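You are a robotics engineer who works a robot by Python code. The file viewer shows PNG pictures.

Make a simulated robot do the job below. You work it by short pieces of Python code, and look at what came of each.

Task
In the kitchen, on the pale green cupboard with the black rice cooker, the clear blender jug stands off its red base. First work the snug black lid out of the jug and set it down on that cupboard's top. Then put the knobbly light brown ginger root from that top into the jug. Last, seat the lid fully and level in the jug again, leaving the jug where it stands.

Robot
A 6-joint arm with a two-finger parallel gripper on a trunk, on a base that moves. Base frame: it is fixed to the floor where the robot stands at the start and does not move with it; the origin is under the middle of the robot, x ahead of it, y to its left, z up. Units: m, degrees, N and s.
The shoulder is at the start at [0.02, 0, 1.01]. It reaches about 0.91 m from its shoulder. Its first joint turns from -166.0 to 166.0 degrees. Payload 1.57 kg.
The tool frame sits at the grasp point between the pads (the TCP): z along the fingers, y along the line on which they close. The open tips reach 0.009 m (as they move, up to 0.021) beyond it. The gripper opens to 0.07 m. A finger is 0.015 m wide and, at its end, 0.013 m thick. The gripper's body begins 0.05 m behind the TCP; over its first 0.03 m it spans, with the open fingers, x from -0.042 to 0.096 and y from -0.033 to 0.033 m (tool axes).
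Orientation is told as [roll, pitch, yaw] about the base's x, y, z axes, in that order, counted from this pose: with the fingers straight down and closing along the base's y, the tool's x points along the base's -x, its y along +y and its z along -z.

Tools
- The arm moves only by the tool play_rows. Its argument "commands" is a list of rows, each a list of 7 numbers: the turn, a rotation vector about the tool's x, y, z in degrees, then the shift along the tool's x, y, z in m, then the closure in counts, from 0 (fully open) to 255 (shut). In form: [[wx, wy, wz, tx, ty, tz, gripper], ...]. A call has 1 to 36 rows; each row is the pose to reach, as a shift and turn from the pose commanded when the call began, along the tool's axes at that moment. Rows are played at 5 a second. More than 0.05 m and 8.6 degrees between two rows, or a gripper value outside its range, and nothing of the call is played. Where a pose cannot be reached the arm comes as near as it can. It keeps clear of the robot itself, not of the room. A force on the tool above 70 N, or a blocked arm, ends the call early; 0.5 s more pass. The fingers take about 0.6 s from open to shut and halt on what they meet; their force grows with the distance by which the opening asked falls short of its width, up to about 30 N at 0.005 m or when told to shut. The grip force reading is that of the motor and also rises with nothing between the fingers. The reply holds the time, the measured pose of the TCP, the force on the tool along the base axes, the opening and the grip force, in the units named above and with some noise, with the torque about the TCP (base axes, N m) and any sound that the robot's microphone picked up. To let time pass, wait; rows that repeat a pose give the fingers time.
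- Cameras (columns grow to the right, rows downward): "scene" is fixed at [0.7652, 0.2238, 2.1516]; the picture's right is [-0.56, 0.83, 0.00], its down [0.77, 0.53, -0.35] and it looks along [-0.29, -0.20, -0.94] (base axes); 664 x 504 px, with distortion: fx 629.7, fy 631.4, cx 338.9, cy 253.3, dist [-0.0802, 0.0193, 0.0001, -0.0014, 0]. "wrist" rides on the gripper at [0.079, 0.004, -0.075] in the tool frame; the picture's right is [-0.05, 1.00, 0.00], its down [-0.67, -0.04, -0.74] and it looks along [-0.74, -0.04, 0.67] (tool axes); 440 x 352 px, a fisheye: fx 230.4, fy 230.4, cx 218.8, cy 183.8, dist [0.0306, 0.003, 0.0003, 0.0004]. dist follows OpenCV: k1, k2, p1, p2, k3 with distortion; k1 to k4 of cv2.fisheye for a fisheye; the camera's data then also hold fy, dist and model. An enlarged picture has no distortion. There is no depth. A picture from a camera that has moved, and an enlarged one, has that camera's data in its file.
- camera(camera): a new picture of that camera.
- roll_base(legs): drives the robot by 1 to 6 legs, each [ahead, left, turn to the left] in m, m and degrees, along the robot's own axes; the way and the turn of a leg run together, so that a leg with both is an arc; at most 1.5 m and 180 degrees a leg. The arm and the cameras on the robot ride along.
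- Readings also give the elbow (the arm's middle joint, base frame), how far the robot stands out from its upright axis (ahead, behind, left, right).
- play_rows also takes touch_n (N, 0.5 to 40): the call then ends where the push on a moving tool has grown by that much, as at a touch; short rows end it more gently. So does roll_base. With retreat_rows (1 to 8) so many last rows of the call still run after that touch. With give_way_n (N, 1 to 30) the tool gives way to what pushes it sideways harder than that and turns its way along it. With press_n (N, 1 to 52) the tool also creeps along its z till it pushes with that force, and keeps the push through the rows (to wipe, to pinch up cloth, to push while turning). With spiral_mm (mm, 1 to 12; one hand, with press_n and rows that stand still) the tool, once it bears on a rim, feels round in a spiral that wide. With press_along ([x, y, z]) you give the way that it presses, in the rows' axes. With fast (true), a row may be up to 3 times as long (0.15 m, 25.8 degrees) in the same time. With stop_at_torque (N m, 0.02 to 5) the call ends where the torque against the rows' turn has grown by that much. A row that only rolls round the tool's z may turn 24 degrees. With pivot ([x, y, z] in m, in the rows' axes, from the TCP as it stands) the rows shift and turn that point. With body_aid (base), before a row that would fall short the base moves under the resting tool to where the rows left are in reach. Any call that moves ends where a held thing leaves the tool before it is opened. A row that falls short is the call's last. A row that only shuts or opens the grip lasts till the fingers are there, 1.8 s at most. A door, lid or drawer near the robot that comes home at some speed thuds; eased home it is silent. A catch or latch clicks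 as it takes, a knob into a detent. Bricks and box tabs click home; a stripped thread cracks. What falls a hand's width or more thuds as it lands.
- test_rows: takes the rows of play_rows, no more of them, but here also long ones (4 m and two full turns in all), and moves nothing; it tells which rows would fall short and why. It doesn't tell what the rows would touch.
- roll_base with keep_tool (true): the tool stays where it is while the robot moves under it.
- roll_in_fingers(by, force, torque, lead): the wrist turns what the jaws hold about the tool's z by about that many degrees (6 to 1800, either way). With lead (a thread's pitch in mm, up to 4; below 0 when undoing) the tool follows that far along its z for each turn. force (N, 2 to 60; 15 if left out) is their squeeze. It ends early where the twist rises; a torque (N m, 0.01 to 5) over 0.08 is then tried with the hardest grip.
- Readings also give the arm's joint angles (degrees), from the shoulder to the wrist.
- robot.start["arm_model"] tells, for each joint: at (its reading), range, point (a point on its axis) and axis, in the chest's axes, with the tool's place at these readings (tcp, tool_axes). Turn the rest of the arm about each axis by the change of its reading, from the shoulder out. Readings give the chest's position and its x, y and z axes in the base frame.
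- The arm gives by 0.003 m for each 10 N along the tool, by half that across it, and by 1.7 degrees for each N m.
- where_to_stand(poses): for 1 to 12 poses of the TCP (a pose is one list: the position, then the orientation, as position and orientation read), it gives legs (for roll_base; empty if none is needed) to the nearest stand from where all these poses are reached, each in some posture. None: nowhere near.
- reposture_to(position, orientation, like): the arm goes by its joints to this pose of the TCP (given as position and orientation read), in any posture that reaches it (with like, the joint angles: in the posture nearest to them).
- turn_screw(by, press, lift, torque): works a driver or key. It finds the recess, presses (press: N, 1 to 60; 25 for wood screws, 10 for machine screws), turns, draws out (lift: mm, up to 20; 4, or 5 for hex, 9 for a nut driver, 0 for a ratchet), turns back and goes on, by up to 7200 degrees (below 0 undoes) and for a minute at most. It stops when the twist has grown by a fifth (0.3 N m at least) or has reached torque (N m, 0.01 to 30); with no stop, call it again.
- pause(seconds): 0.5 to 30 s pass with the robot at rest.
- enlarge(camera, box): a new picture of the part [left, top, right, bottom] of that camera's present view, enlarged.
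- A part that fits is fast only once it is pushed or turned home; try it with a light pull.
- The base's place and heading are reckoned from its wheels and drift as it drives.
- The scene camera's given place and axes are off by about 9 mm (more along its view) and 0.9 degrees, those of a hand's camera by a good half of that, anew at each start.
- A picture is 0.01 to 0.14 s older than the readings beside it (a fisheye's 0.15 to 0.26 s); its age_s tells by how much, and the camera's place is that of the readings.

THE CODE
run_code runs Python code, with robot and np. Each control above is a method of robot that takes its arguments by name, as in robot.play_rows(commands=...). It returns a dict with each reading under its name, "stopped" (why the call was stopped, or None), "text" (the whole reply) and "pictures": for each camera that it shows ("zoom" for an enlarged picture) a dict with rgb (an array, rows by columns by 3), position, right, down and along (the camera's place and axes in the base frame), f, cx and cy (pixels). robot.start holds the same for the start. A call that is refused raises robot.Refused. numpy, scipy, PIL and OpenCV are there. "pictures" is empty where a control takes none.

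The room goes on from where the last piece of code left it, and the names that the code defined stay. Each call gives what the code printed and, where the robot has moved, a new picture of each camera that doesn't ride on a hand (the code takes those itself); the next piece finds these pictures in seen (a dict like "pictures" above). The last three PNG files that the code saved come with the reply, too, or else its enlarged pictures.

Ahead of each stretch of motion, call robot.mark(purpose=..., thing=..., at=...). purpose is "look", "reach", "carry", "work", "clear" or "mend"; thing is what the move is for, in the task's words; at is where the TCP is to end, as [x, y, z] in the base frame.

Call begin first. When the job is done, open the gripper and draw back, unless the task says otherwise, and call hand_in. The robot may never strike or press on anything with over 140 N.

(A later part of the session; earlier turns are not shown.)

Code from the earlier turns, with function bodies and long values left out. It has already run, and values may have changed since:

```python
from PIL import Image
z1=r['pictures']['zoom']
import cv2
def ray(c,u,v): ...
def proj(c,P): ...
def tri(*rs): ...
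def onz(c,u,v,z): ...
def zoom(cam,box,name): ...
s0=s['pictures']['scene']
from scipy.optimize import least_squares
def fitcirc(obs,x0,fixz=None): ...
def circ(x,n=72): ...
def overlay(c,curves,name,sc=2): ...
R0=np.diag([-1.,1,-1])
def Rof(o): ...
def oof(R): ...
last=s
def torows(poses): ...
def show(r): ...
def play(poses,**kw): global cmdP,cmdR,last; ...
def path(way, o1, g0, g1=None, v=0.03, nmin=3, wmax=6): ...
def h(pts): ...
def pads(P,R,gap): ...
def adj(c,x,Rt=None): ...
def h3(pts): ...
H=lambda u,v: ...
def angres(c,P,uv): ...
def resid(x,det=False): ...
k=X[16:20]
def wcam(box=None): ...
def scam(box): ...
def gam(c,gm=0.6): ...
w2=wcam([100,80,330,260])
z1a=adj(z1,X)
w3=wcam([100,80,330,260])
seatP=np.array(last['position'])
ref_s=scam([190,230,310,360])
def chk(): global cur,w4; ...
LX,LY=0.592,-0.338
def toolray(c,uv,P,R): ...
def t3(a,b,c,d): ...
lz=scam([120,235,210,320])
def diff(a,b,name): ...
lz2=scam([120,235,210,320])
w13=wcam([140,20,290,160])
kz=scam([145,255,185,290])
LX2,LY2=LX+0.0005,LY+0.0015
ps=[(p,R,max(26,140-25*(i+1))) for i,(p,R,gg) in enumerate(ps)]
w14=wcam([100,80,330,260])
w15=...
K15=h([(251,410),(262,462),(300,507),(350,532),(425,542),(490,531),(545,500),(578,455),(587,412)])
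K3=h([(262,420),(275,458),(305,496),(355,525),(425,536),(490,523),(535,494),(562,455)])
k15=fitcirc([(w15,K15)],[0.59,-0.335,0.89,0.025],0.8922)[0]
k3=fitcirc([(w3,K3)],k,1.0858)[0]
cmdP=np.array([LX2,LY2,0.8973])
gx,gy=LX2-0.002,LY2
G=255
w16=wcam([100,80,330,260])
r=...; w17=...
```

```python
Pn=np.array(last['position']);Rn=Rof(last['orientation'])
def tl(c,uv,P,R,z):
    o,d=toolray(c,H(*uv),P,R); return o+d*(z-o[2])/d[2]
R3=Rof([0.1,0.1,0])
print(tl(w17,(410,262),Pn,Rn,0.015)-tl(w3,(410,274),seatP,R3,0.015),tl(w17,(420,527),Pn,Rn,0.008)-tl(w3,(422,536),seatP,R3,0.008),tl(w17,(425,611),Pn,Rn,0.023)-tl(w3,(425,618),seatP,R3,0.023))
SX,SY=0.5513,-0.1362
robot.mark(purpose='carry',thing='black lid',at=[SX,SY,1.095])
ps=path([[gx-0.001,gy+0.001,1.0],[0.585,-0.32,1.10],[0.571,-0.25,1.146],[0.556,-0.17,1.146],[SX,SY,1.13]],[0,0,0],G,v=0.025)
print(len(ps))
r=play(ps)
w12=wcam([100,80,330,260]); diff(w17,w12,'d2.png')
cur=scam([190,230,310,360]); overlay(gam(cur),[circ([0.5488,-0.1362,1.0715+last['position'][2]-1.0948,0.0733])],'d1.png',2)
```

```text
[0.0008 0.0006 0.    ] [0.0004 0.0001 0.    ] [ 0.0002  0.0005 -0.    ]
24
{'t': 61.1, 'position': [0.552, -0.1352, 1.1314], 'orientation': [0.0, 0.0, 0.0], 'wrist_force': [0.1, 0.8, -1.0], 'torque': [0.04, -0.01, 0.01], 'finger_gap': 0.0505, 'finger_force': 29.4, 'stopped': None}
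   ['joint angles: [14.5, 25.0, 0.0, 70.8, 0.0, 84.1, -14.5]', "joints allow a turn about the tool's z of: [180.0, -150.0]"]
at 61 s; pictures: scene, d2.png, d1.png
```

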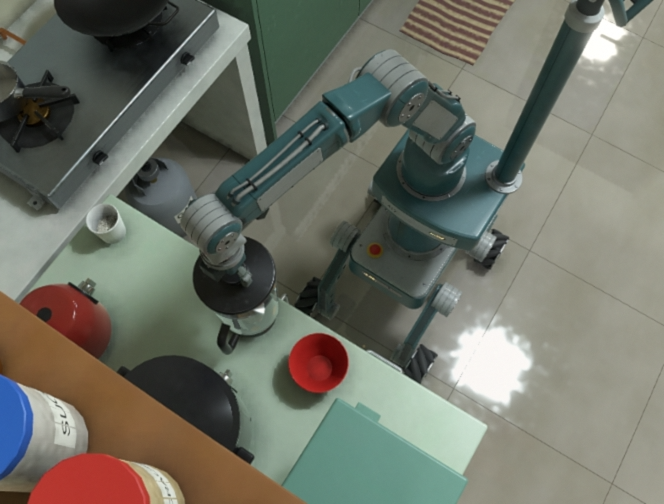

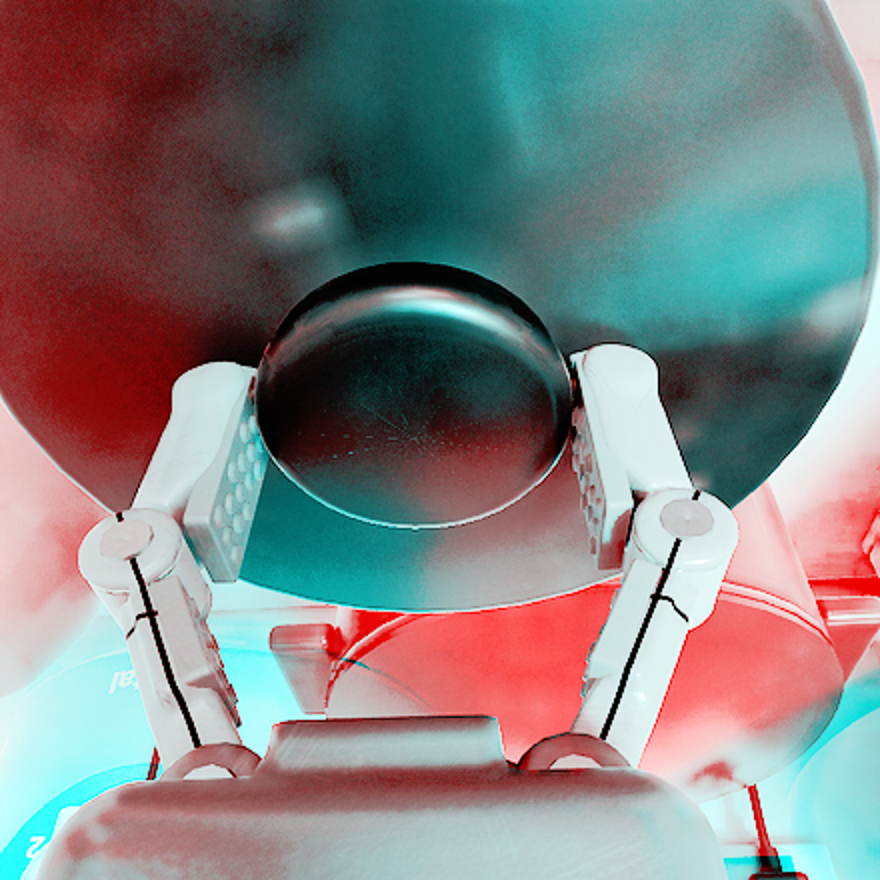

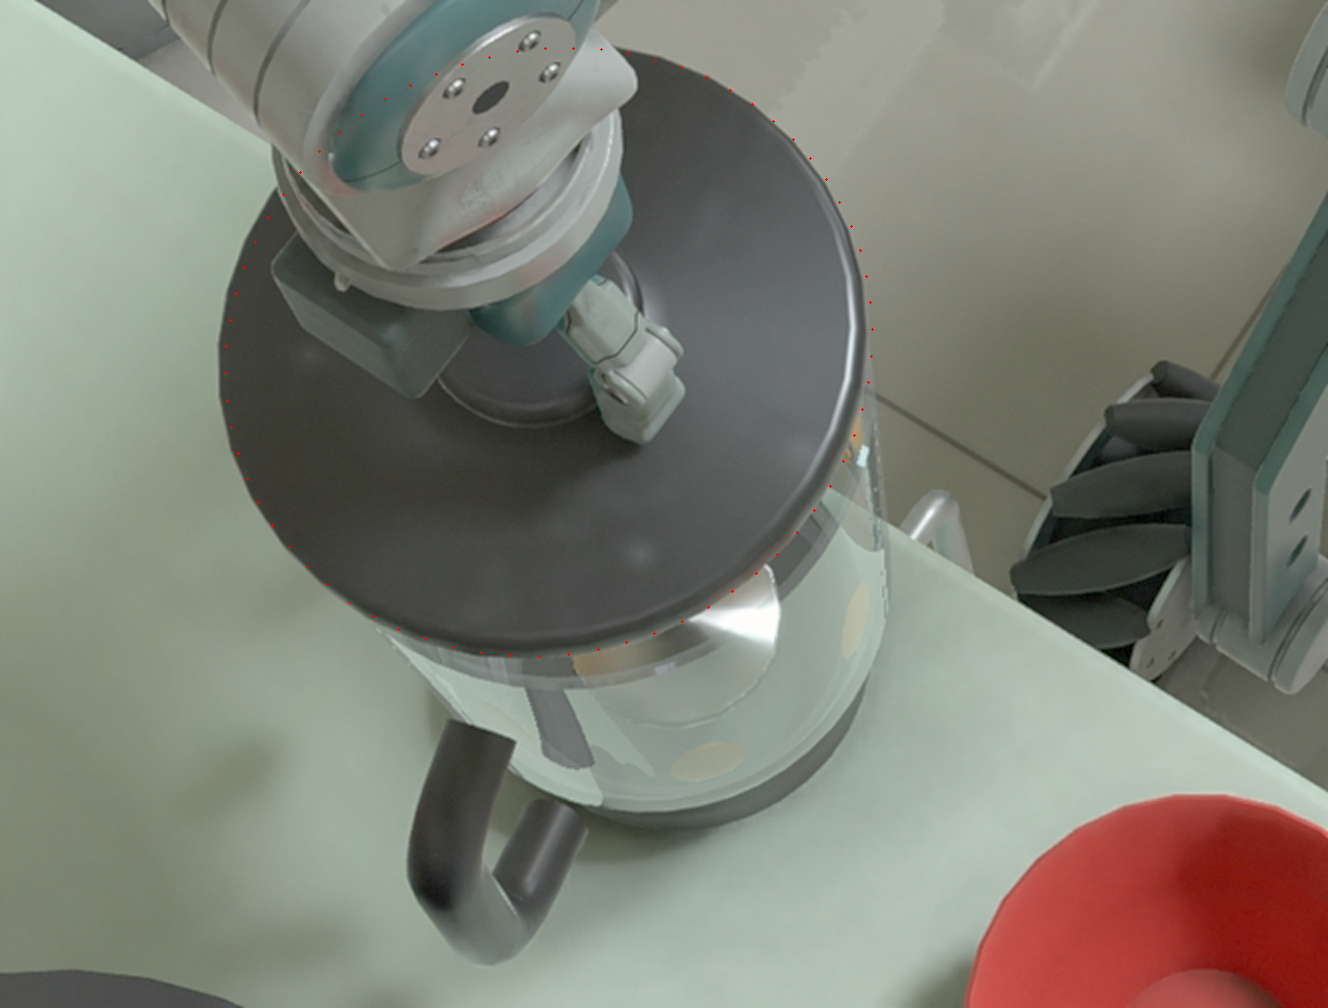

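```python
from scipy.ndimage import map_coordinates,gaussian_filter1d
def outline(c,z,c0=(0.549,-0.136),angs=np.r_[-60:200:4]):
    gray=np.log(c['rgb'].astype(float)[:,:,1]+15); P=[]
    for a in np.radians(angs):
        rs=np.linspace(0.070,0.080,81); Q=np.stack([c0[0]+rs*np.cos(a),c0[1]+rs*np.sin(a),np.full(81,z)],1); uv=proj(c,Q)
        v=map_coordinates(gray,[uv[:,1],uv[:,0]],order=1); gq=gaussian_filter1d(v,3,order=1); i=np.argmax(gq); P.append(Q[i,:2])
    P=np.array(P); f=least_squares(lambda x:np.hypot(*(P-x[:2]).T)-x[2],[*c0,0.073],loss='cauchy',f_scale=0.0004)
    return f.x,np.median(np.abs(f.fun))
print('start',outline(z1a,1.0715)); print('gripped',outline(ref_s,1.0715)); print('now',outline(cur,1.0715+last['position'][2]-1.0951))
rr=robot.camera(camera='wrist'); print(rr.get('position'),rr['text'][:200])
```

```text
start (array([ 0.5485, -0.1357,  0.0735]), np.float64(0.00028597614357536716))
gripped (array([ 0.5489, -0.1365,  0.0735]), np.float64(0.0002549688788665294))
now (array([ 0.5489, -0.138 ,  0.0734]), np.float64(0.0002163175203074713))
None taken
at 61 s; pictures: none, as the robot has not moved
```

```python
print(w3['position'],w12['position'],wcam()['position'])
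SY=-0.1352
robot.mark(purpose='carry',thing='black lid',at=[SX,SY,1.095])
r=play([([SX,SY,z],R0,G) for z in (1.126,1.122,1.118,1.115,1.112,1.109,1.106,1.103,1.10,1.098,1.096,1.094)],touch_n=5)
cur=scam([190,230,310,360]); diff(ref_s,cur,'d1.png'); w18=wcam([100,80,330,260]); diff(w3,w18,'d2.png')
print('now',outline(cur,1.0715+last['position'][2]-1.0951),w18['position'])
```

```text
[ 0.4679 -0.1276  1.1726] [ 0.4704 -0.1276  1.2101] [ 0.4704 -0.1276  1.2101]
{'t': 63.8, 'position': [0.5513, -0.1362, 1.0942], 'orientation': [0.0, 0.0, 0.0], 'wrist_force': [-0.2, -0.1, -0.4], 'torque': [-0.01, -0.01, 0.03], 'finger_gap': 0.0505, 'finger_force': 29.6, 'stopped': None}
   ['joint angles: [14.4, 25.2, 0.0, 76.3, 0.0, 78.4, -14.5]', "joints allow a turn about the tool's z of: [180.0, -150.0]"]
now (array([ 0.5493, -0.1368,  0.0736]), np.float64(0.00026338389842120447)) [ 0.4702 -0.127   1.174 ]
at 64 s; pictures: scene, d1.png, d2.png
```

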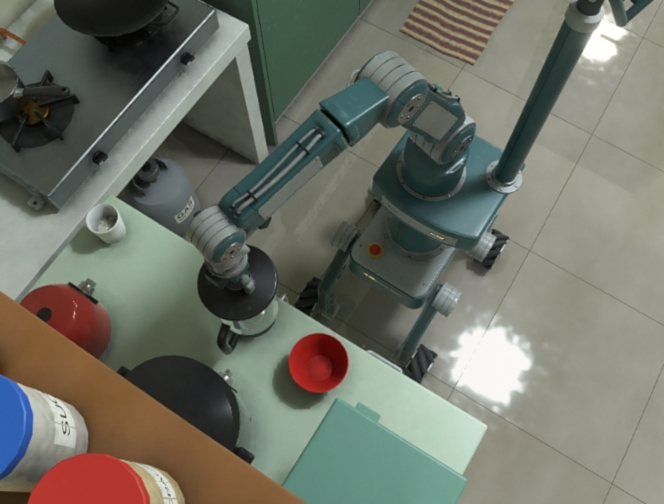

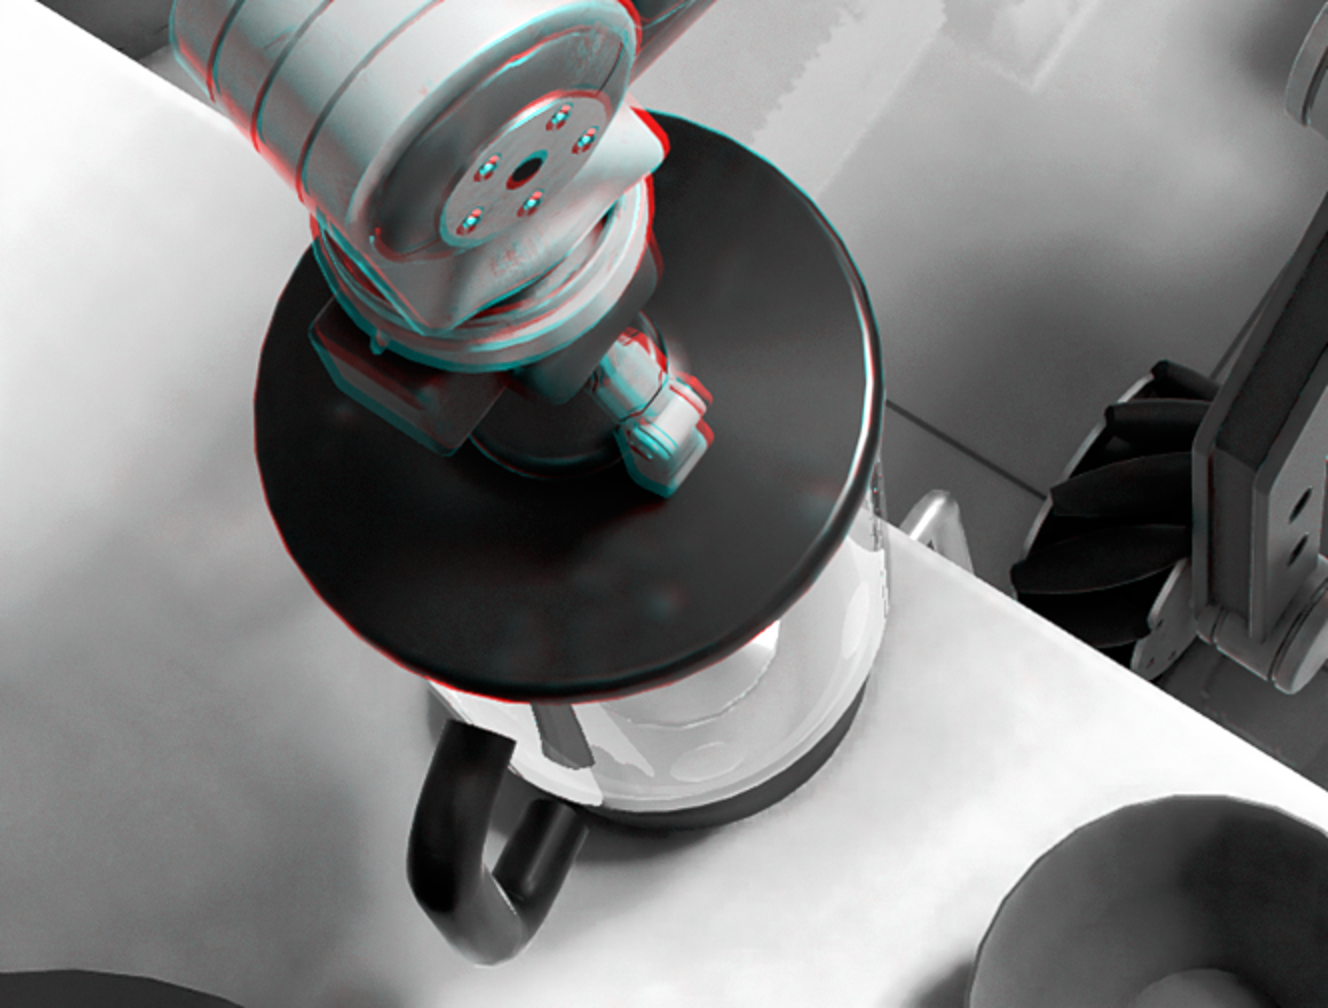

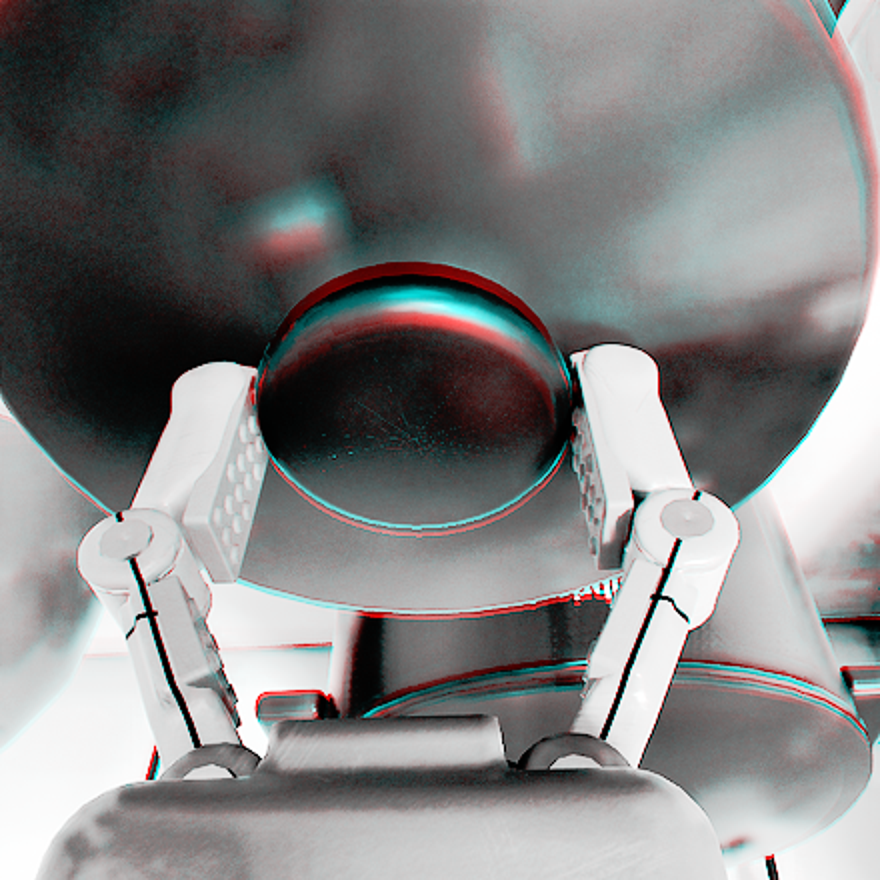

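```python
robot.mark(purpose='work',thing='black lid',at=[SX-0.0004,SY,1.093])
p=cmdP+[-0.0004,0,0]
r=play([(p,R0,G)]*8,press_n=25)
cur=scam([190,230,310,360]); diff(ref_s,cur,'d1.png'); w19=wcam([100,80,330,260]); diff(w18,w19,'d2.png')
print('now',outline(cur,1.0715),w19['position'])
```

```text
{'t': 66.2, 'position': [0.5512, -0.1362, 1.094], 'orientation': [0.0, -0.5, 0.1], 'wrist_force': [2.6, 2.2, 23.2], 'torque': [0.06, 0.11, 0.0], 'finger_gap': 0.0505, 'finger_force': 29.3, 'stopped': None}
   ['mean force: [1.66, 0.97, 22.52]', 'joint angles: [14.5, 25.2, 0.0, 76.4, 0.2, 77.9, -14.6]', "joints allow a turn about the tool's z of: [180.0, -150.0]"]
now (array([ 0.5496, -0.1365,  0.0735]), np.float64(0.00026118453944184994)) [ 0.4687 -0.1283  1.1723]
at 66 s; pictures: scene, d1.png, d2.png
```

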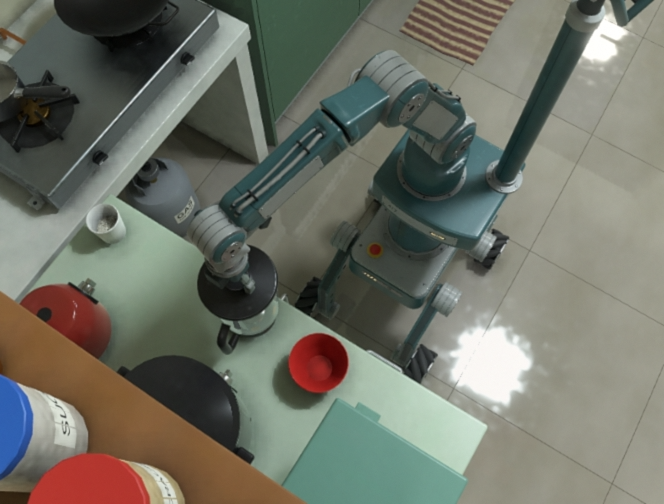

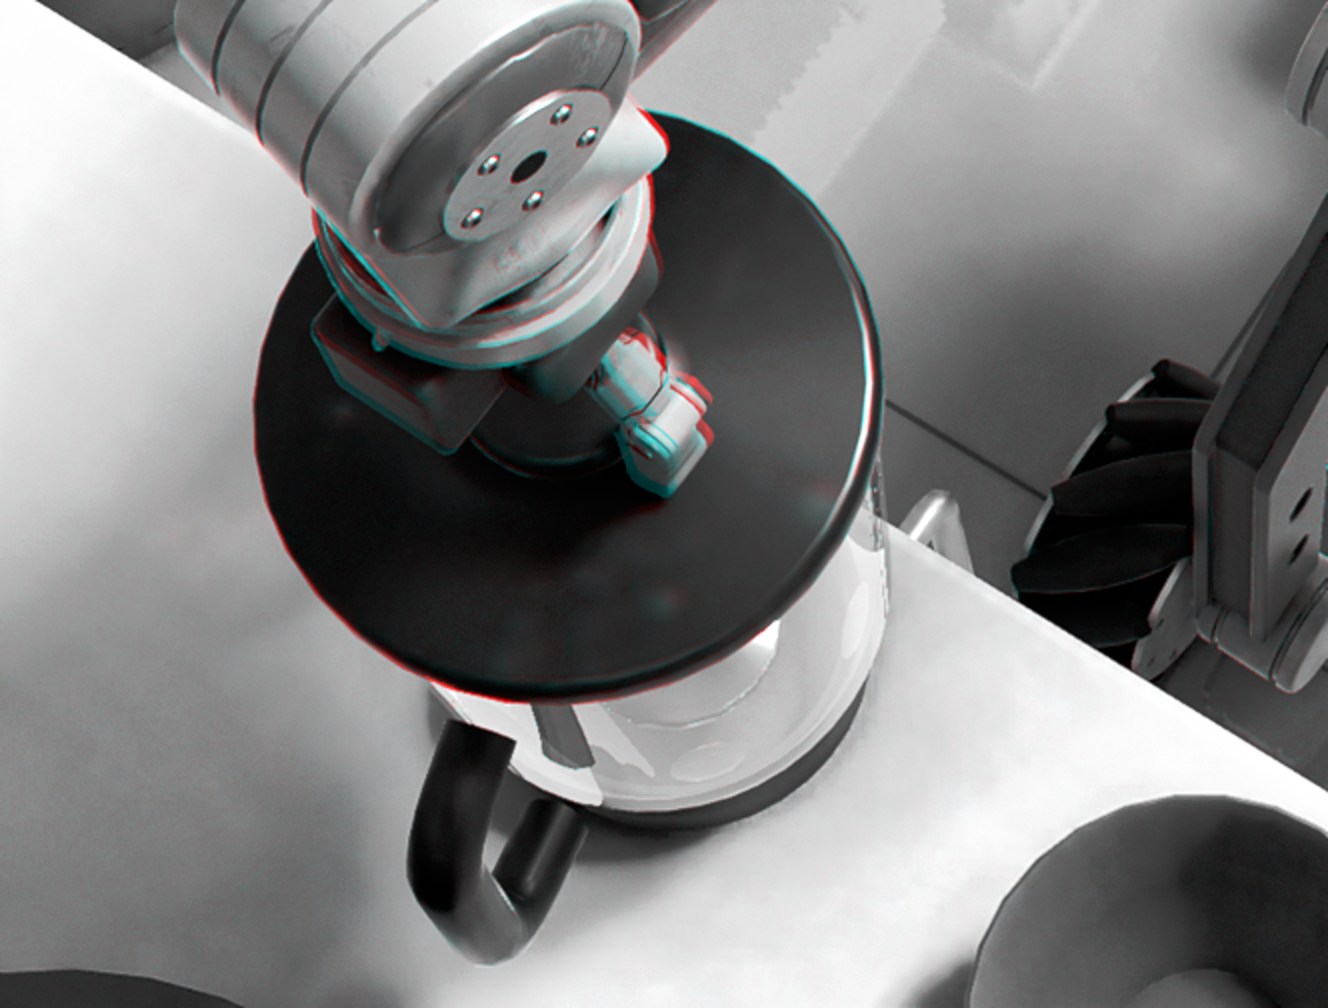

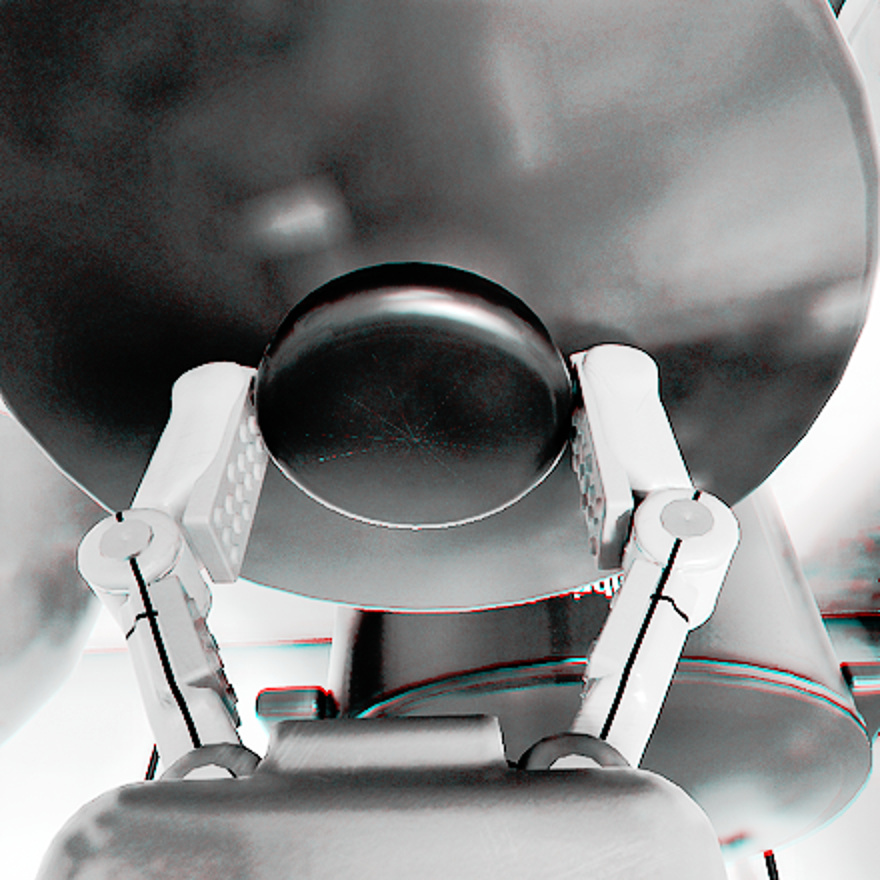

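```python
robot.mark(purpose='work',thing='black lid',at=[0.551,-0.136,1.095])
def rel(rows,**kw):
    global last
    last=robot.play_rows(commands=[[0,0,0,0,0,float(-dz),gg] for dz,gg in rows],**kw); show(last); return last
r=rel([(0,G)]*6,press_n=1.5)
r=rel([(0.0008,G),(0.0016,G),(0.0016,G),(0.0016,G),(0.0016,G)])
cur=scam([190,230,310,360]); print(outline(cur,1.0715),wcam()['position'])
```

```text
{'t': 67.8, 'position': [0.5511, -0.1367, 1.0942], 'orientation': [0.0, -0.1, 0.1], 'wrist_force': [0.4, 0.2, -0.1], 'torque': [0.0, -0.04, 0.02], 'finger_gap': 0.0505, 'finger_force': 28.9, 'stopped': None}
   ['mean force: [0.48, 0.32, 4.3]', 'joint angles: [14.5, 25.2, 0.0, 76.3, 0.0, 78.3, -14.5]', "joints allow a turn about the tool's z of: [180.0, -150.0]"]
{'t': 68.8, 'position': [0.5516, -0.1356, 1.0964], 'orientation': [0.0, 0.0, 0.1], 'wrist_force': [-0.4, -0.2, 0.1], 'torque': [0.0, -0.01, -0.01], 'finger_gap': 0.0505, 'finger_force': 28.8, 'stopped': None}
   ['mean force: [0.09, 0.64, -0.76]', 'joint angles: [14.4, 25.1, 0.0, 76.2, 0.0, 78.5, -14.5]', "joints allow a turn about the tool's z of: [180.0, -150.0]"]
(array([ 0.5487, -0.137 ,  0.0736]), np.float64(0.0002827971415872016)) [ 0.4699 -0.1262  1.1749]
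at 69 s; pictures: scene, 117_zoom.png
```

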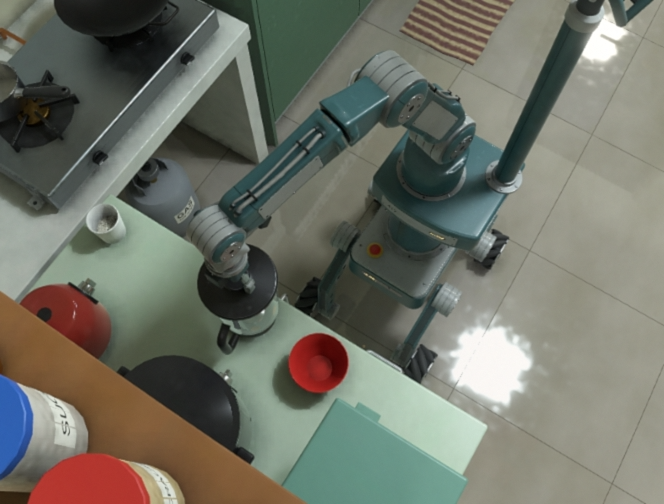

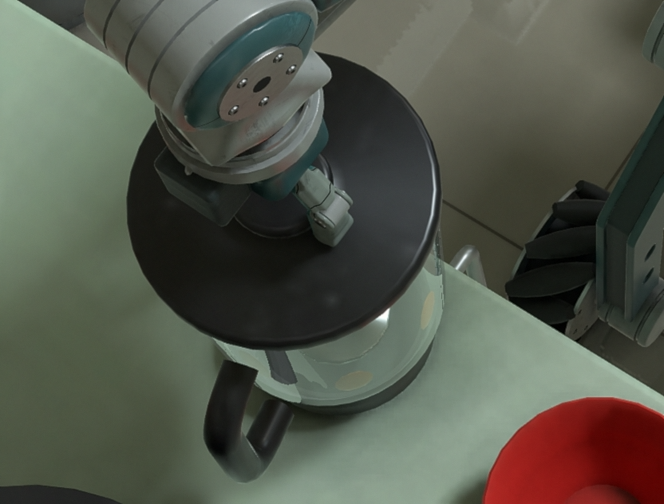

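```python
pre_s=dict(ref_s); pre_s['rgb']=np.array(Image.open('ref_s.png'))
print('before grip',outline(pre_s,1.0715),'gripped',outline(ref_s,1.0715),'now',outline(cur,1.0715),sep='\n')
def shift(a,b,box):
    x0,y0,x1,y1=box
    A=cv2.cvtColor(a['rgb'],cv2.COLOR_RGB2GRAY)[y0:y1,x0:x1].astype(np.float32);B=cv2.cvtColor(b['rgb'],cv2.COLOR_RGB2GRAY)[y0:y1,x0:x1].astype(np.float32)
    M=np.eye(2,3,dtype=np.float32); cc,M=cv2.findTransformECC(A,B,M,cv2.MOTION_TRANSLATION); return M[:,2],round(cc,3)
for n,b in (('handle',(195,355,300,490)),('lid left',(118,190,215,325)),('lid right',(385,70,455,200)),('bowl',(480,390,600,500))):
    print(n,shift(pre_s,ref_s,b),shift(pre_s,cur,b))
diff(pre_s,ref_s,'d1.png'); diff(pre_s,cur,'d2.png')
```

```text
before grip
(array([ 0.5485, -0.1356,  0.0735]), np.float64(0.00024398418252694065))
gripped
(array([ 0.5489, -0.1365,  0.0735]), np.float64(0.0002549688788665294))
now
(array([ 0.5487, -0.137 ,  0.0736]), np.float64(0.0002827971415872016))
handle (array([-0.0189,  0.0293], dtype=float32), 1.0) (array([ 0.0187, -0.0478], dtype=float32), 1.0)
lid left (array([-2.0368, -0.0901], dtype=float32), 0.999) (array([-2.8446, -0.8569], dtype=float32), 0.995)
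lid right (array([-2.0862, -0.2705], dtype=float32), 0.994) (array([-2.5873, -1.2391], dtype=float32), 0.993)
bowl (array([-0.0077,  0.0018], dtype=float32), 1.0) (array([ 0.0284, -0.0217], dtype=float32), 1.0)
at 69 s; pictures: d1.png, d2.png
```

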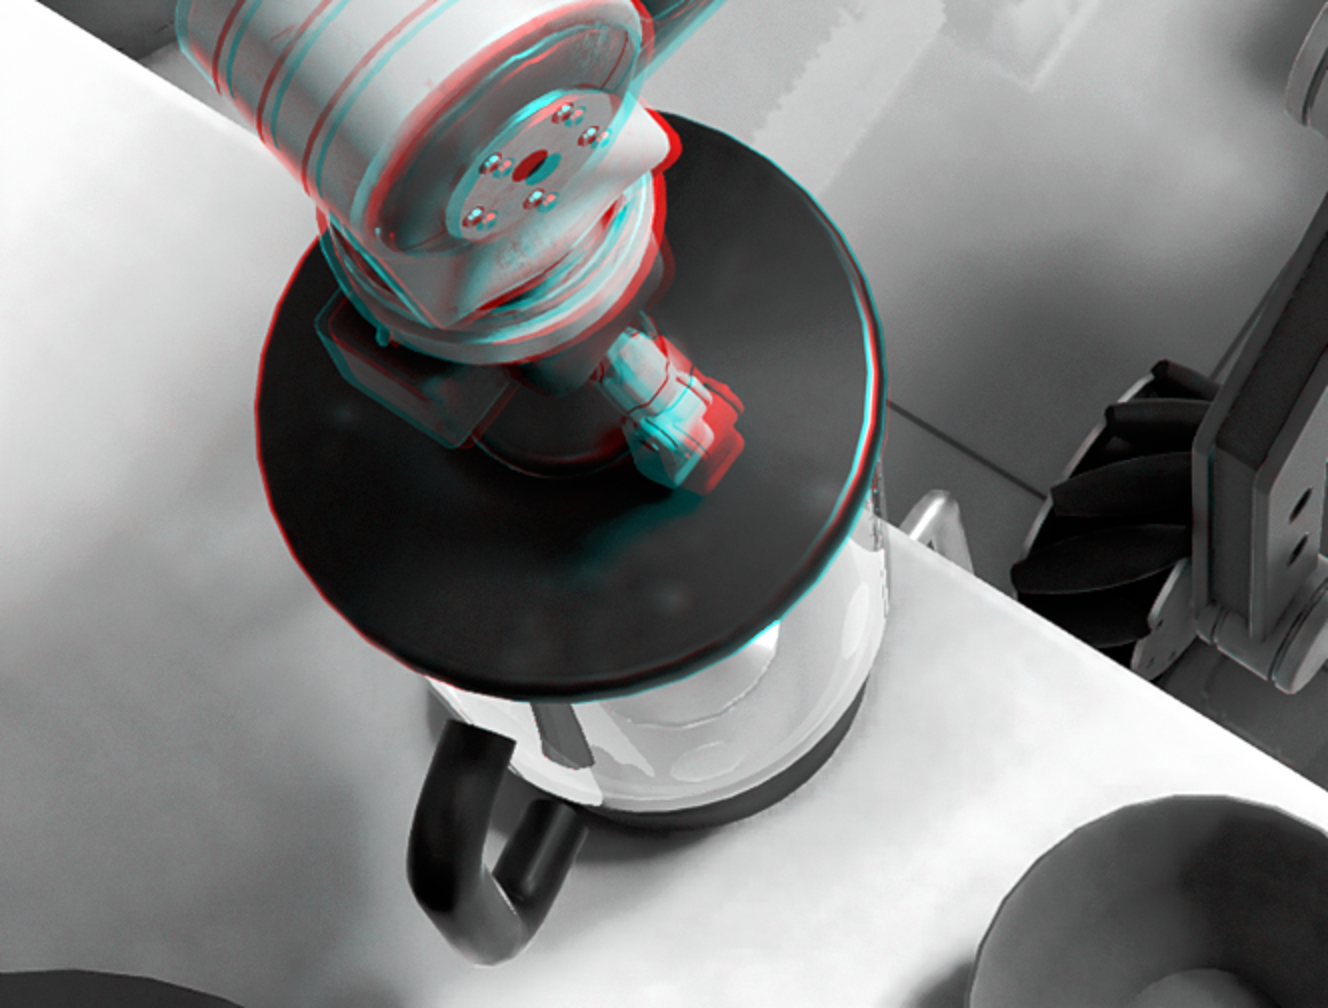

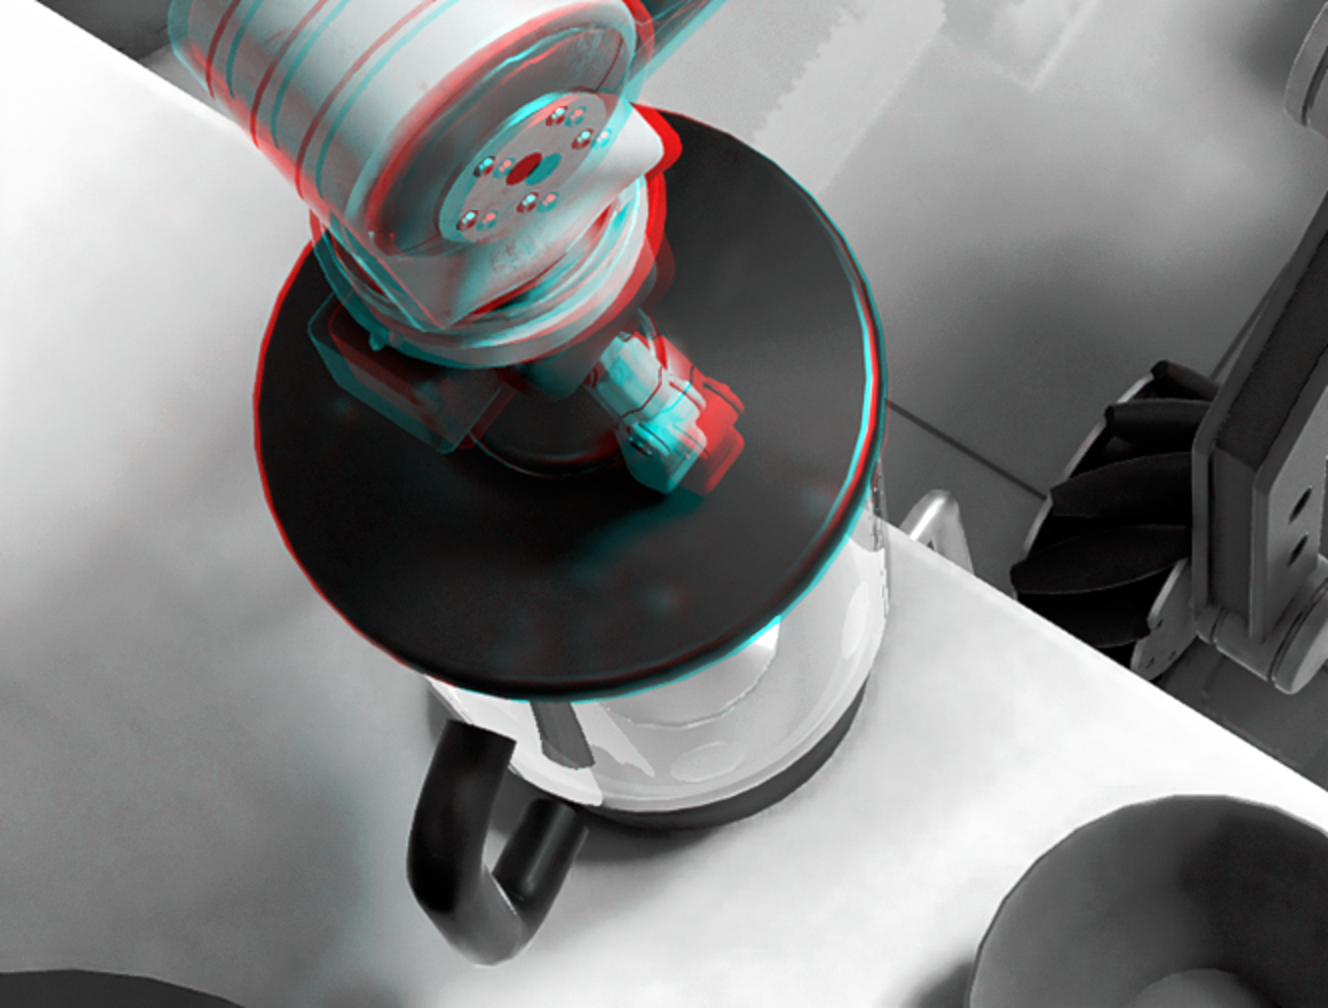

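```python
robot.mark(purpose='work',thing='black lid',at=[0.5506,-0.1352,1.094])
def rel3(rows,**kw):
    global last
    last=robot.play_rows(commands=[[0,0,0,float(-dx),float(dy),float(-dz),gg] for dx,dy,dz,gg in rows],**kw); show(last); return last
dx,dy=-0.0006,0.0008
r=rel3([(0,0,0.004,G),(0,0,0.010,G),(dx/2,dy/2,0.018,G),(dx,dy,0.025,G),(dx,dy,0.029,G)])
r=rel3([(0,0,-d,G) for d in (0.004,0.009,0.014,0.018,0.022,0.025,0.028,0.0305)],touch_n=6)
cur=scam([190,230,310,360]); o=outline(cur,1.0715); print(o)
if r['position'][2]<1.098:
    r=rel3([(0,0,0,G)]*10,press_n=40)
    cur=scam([190,230,310,360]); print(outline(cur,1.0715)); diff(pre_s,cur,'d2.png')
```

```text
{'t': 70.1, 'position': [0.5503, -0.135, 1.1232], 'orientation': [0.0, -0.1, 0.0], 'wrist_force': [-1.0, 0.8, -0.5], 'torque': [-0.01, 0.0, 0.01], 'finger_gap': 0.0505, 'finger_force': 28.7, 'stopped': None}
   ['joint angles: [14.3, 24.7, 0.0, 72.2, 0.0, 82.9, -14.3]', "joints allow a turn about the tool's z of: [180.0, -150.0]"]
{'t': 72.2, 'position': [0.5508, -0.1354, 1.0947], 'orientation': [0.0, -0.1, 0.1], 'wrist_force': [-0.8, 0.4, -0.6], 'torque': [0.02, -0.03, 0.0], 'finger_gap': 0.0505, 'finger_force': 29.5, 'stopped': None}
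   ['joint angles: [14.3, 25.0, 0.0, 76.7, 0.0, 78.2, -14.4]', "joints allow a turn about the tool's z of: [180.0, -150.0]"]
(array([ 0.548 , -0.1353,  0.0736]), np.float64(0.00026486464297853507))
{'t': 74.3, 'position': [0.5505, -0.1354, 1.0944], 'orientation': [0.0, -0.7, 0.1], 'wrist_force': [1.1, -0.1, 37.1], 'torque': [0.14, 0.23, -0.01], 'finger_gap': 0.0505, 'finger_force': 29.0, 'stopped': None}
   ['mean force: [0.63, -0.15, 31.62]', 'joint angles: [14.4, 25.0, 0.0, 76.9, 0.2, 77.4, -14.5]', "joints allow a turn about the tool's z of: [180.0, -150.0]"]
(array([ 0.5483, -0.1355,  0.0735]), np.float64(0.00026905813301562886))
at 74 s; pictures: scene, d2.png
```

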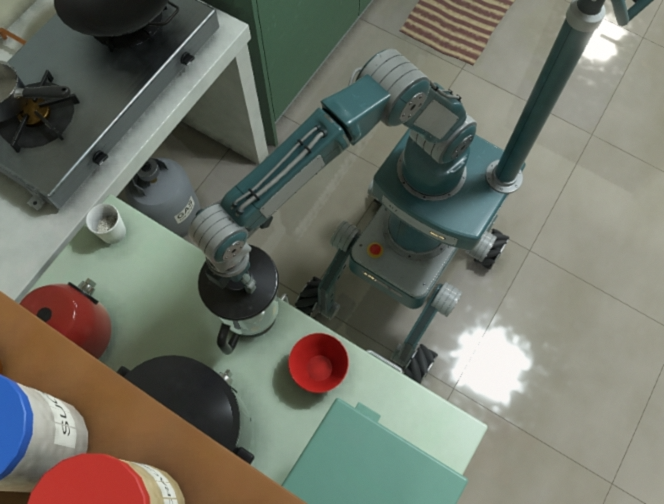

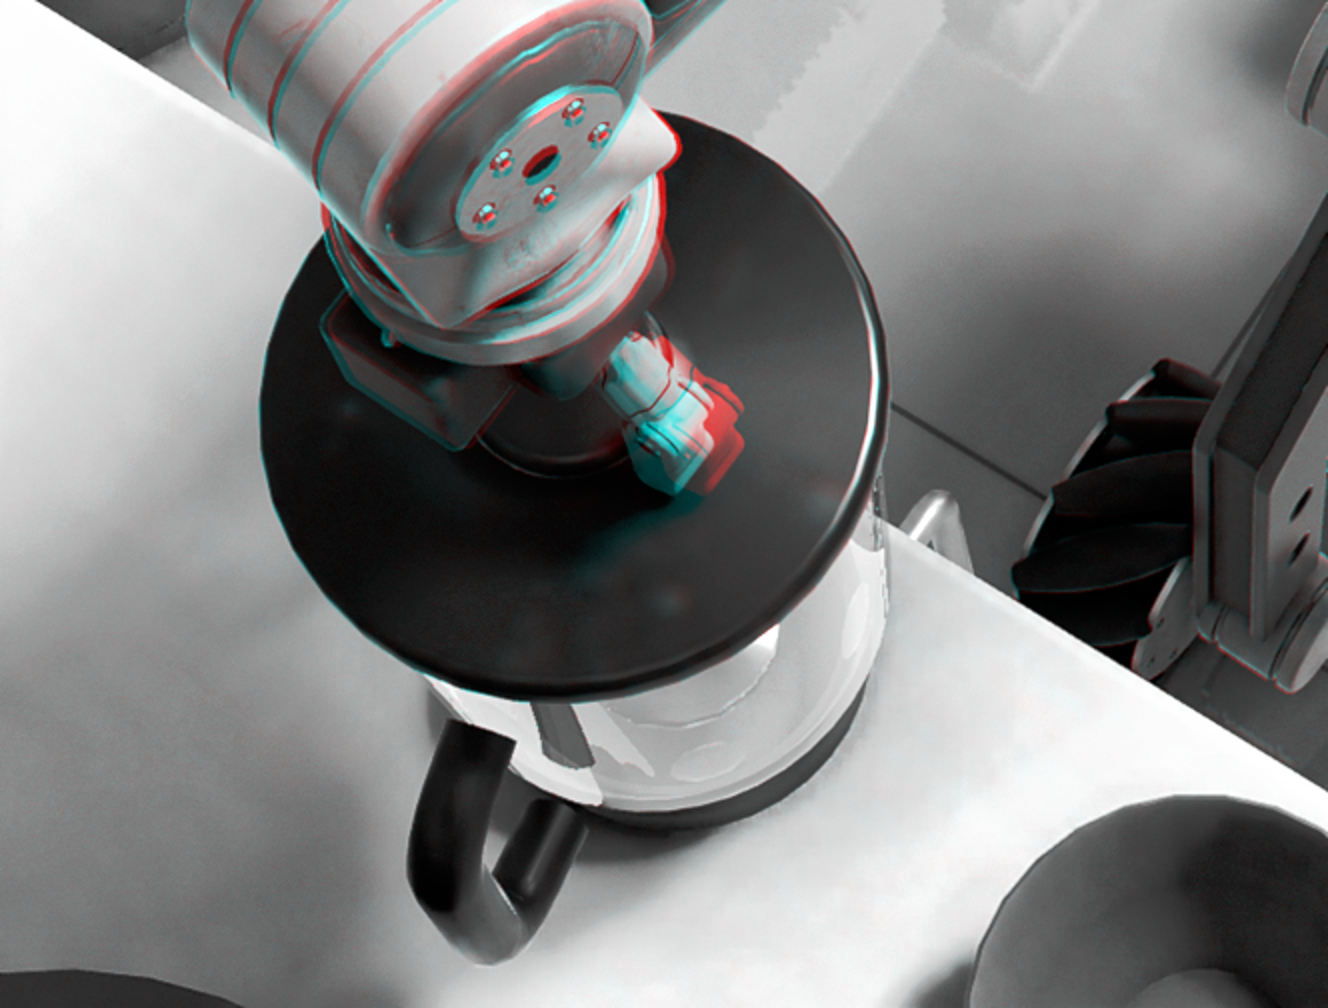

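```python
robot.mark(purpose='clear',thing='black lid',at=[0.43,-0.17,1.22])
r=rel3([(0,0,0,G)]*5,press_n=4)
r=rel3([(0,0,0,30),(0,0,0.002,10),(0,0,0.012,0),(0,0,0.03,0),(-0.008,-0.002,0.055,0),(-0.028,-0.008,0.08,0),(-0.058,-0.016,0.10,0),(-0.088,-0.025,0.115,0),(-0.11,-0.031,0.124,0),(-0.12,-0.034,0.127,0)])
cur=scam([190,230,310,360]); print(outline(cur,1.0715),outline(pre_s,1.0715),shift(pre_s,cur,(195,355,300,490)))
e1=scam([170,220,330,370]); Image.fromarray(np.hstack([z1['rgb'],e1['rgb']])).save('e1.png')
we=wcam([130,20,350,240]); overlay(gam(we,0.8),[],'we.png')
diff(s0,robot.camera(camera='scene')['pictures']['scene'],'d3.png')
```

```text
{'t': 75.5, 'position': [0.5511, -0.1356, 1.0944], 'orientation': [0.0, -0.2, 0.1], 'wrist_force': [-0.7, 0.7, 3.5], 'torque': [0.0, -0.09, 0.03], 'finger_gap': 0.0505, 'finger_force': 29.6, 'stopped': None}
   ['mean force: [-0.36, 0.14, 11.59]', 'joint angles: [14.4, 25.0, 0.0, 76.7, 0.1, 78.0, -14.5]', "joints allow a turn about the tool's z of: [180.0, -150.0]"]
{'t': 78.7, 'position': [0.4305, -0.1685, 1.2197], 'orientation': [0.0, -0.2, 0.1], 'wrist_force': [0.1, -0.3, -0.1], 'torque': [-0.01, 0.0, 0.03], 'finger_gap': 0.0698, 'finger_force': 0.0, 'stopped': None}
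   ['joint angles: [22.5, 7.4, 0.0, 81.0, 0.1, 91.3, -22.5]', "joints allow a turn about the tool's z of: [190.0, -150.0]"]
(array([ 0.549 , -0.136 ,  0.0736]), np.float64(0.000232578031215111)) (array([ 0.5485, -0.1356,  0.0735]), np.float64(0.00024398418252694065)) (array([ 0.0487, -0.0636], dtype=float32), 1.0)
at 79 s; pictures: scene, e1.png, we.png, d3.png
```

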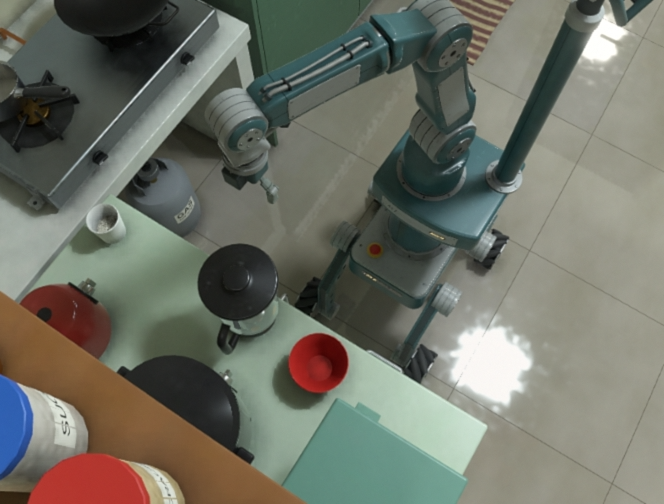

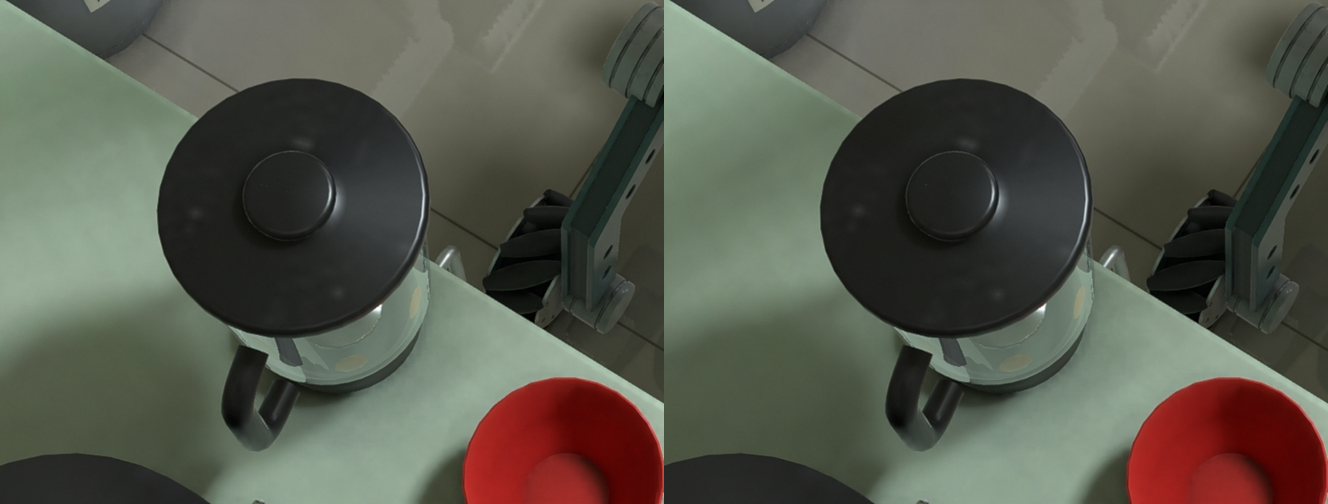

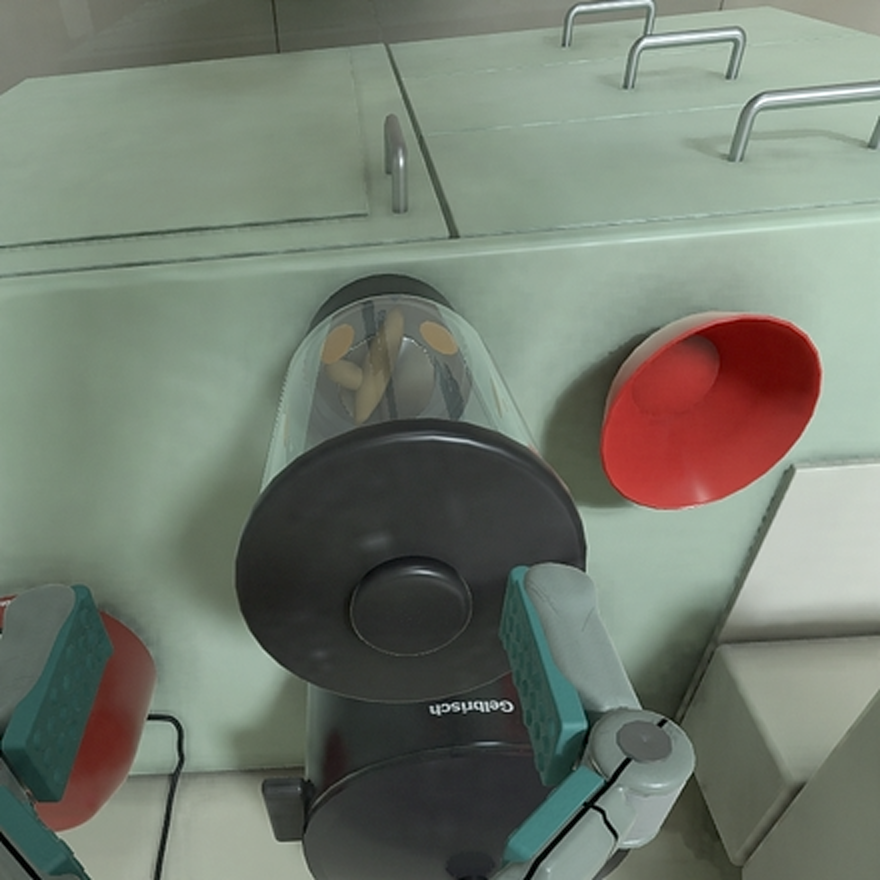

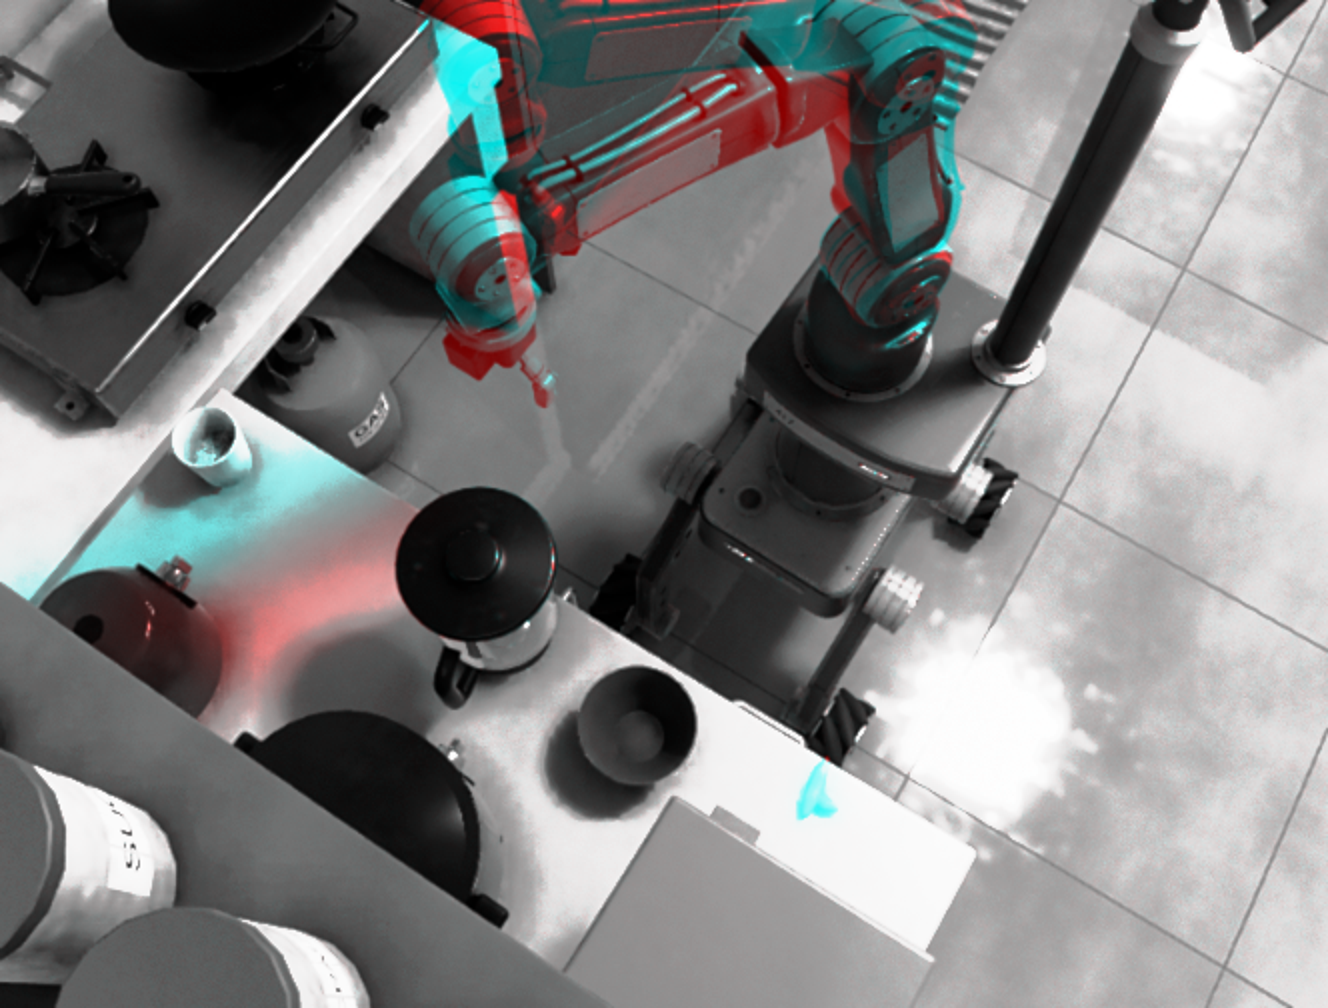

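Request:
hand_in()

```text
Handed in.
```

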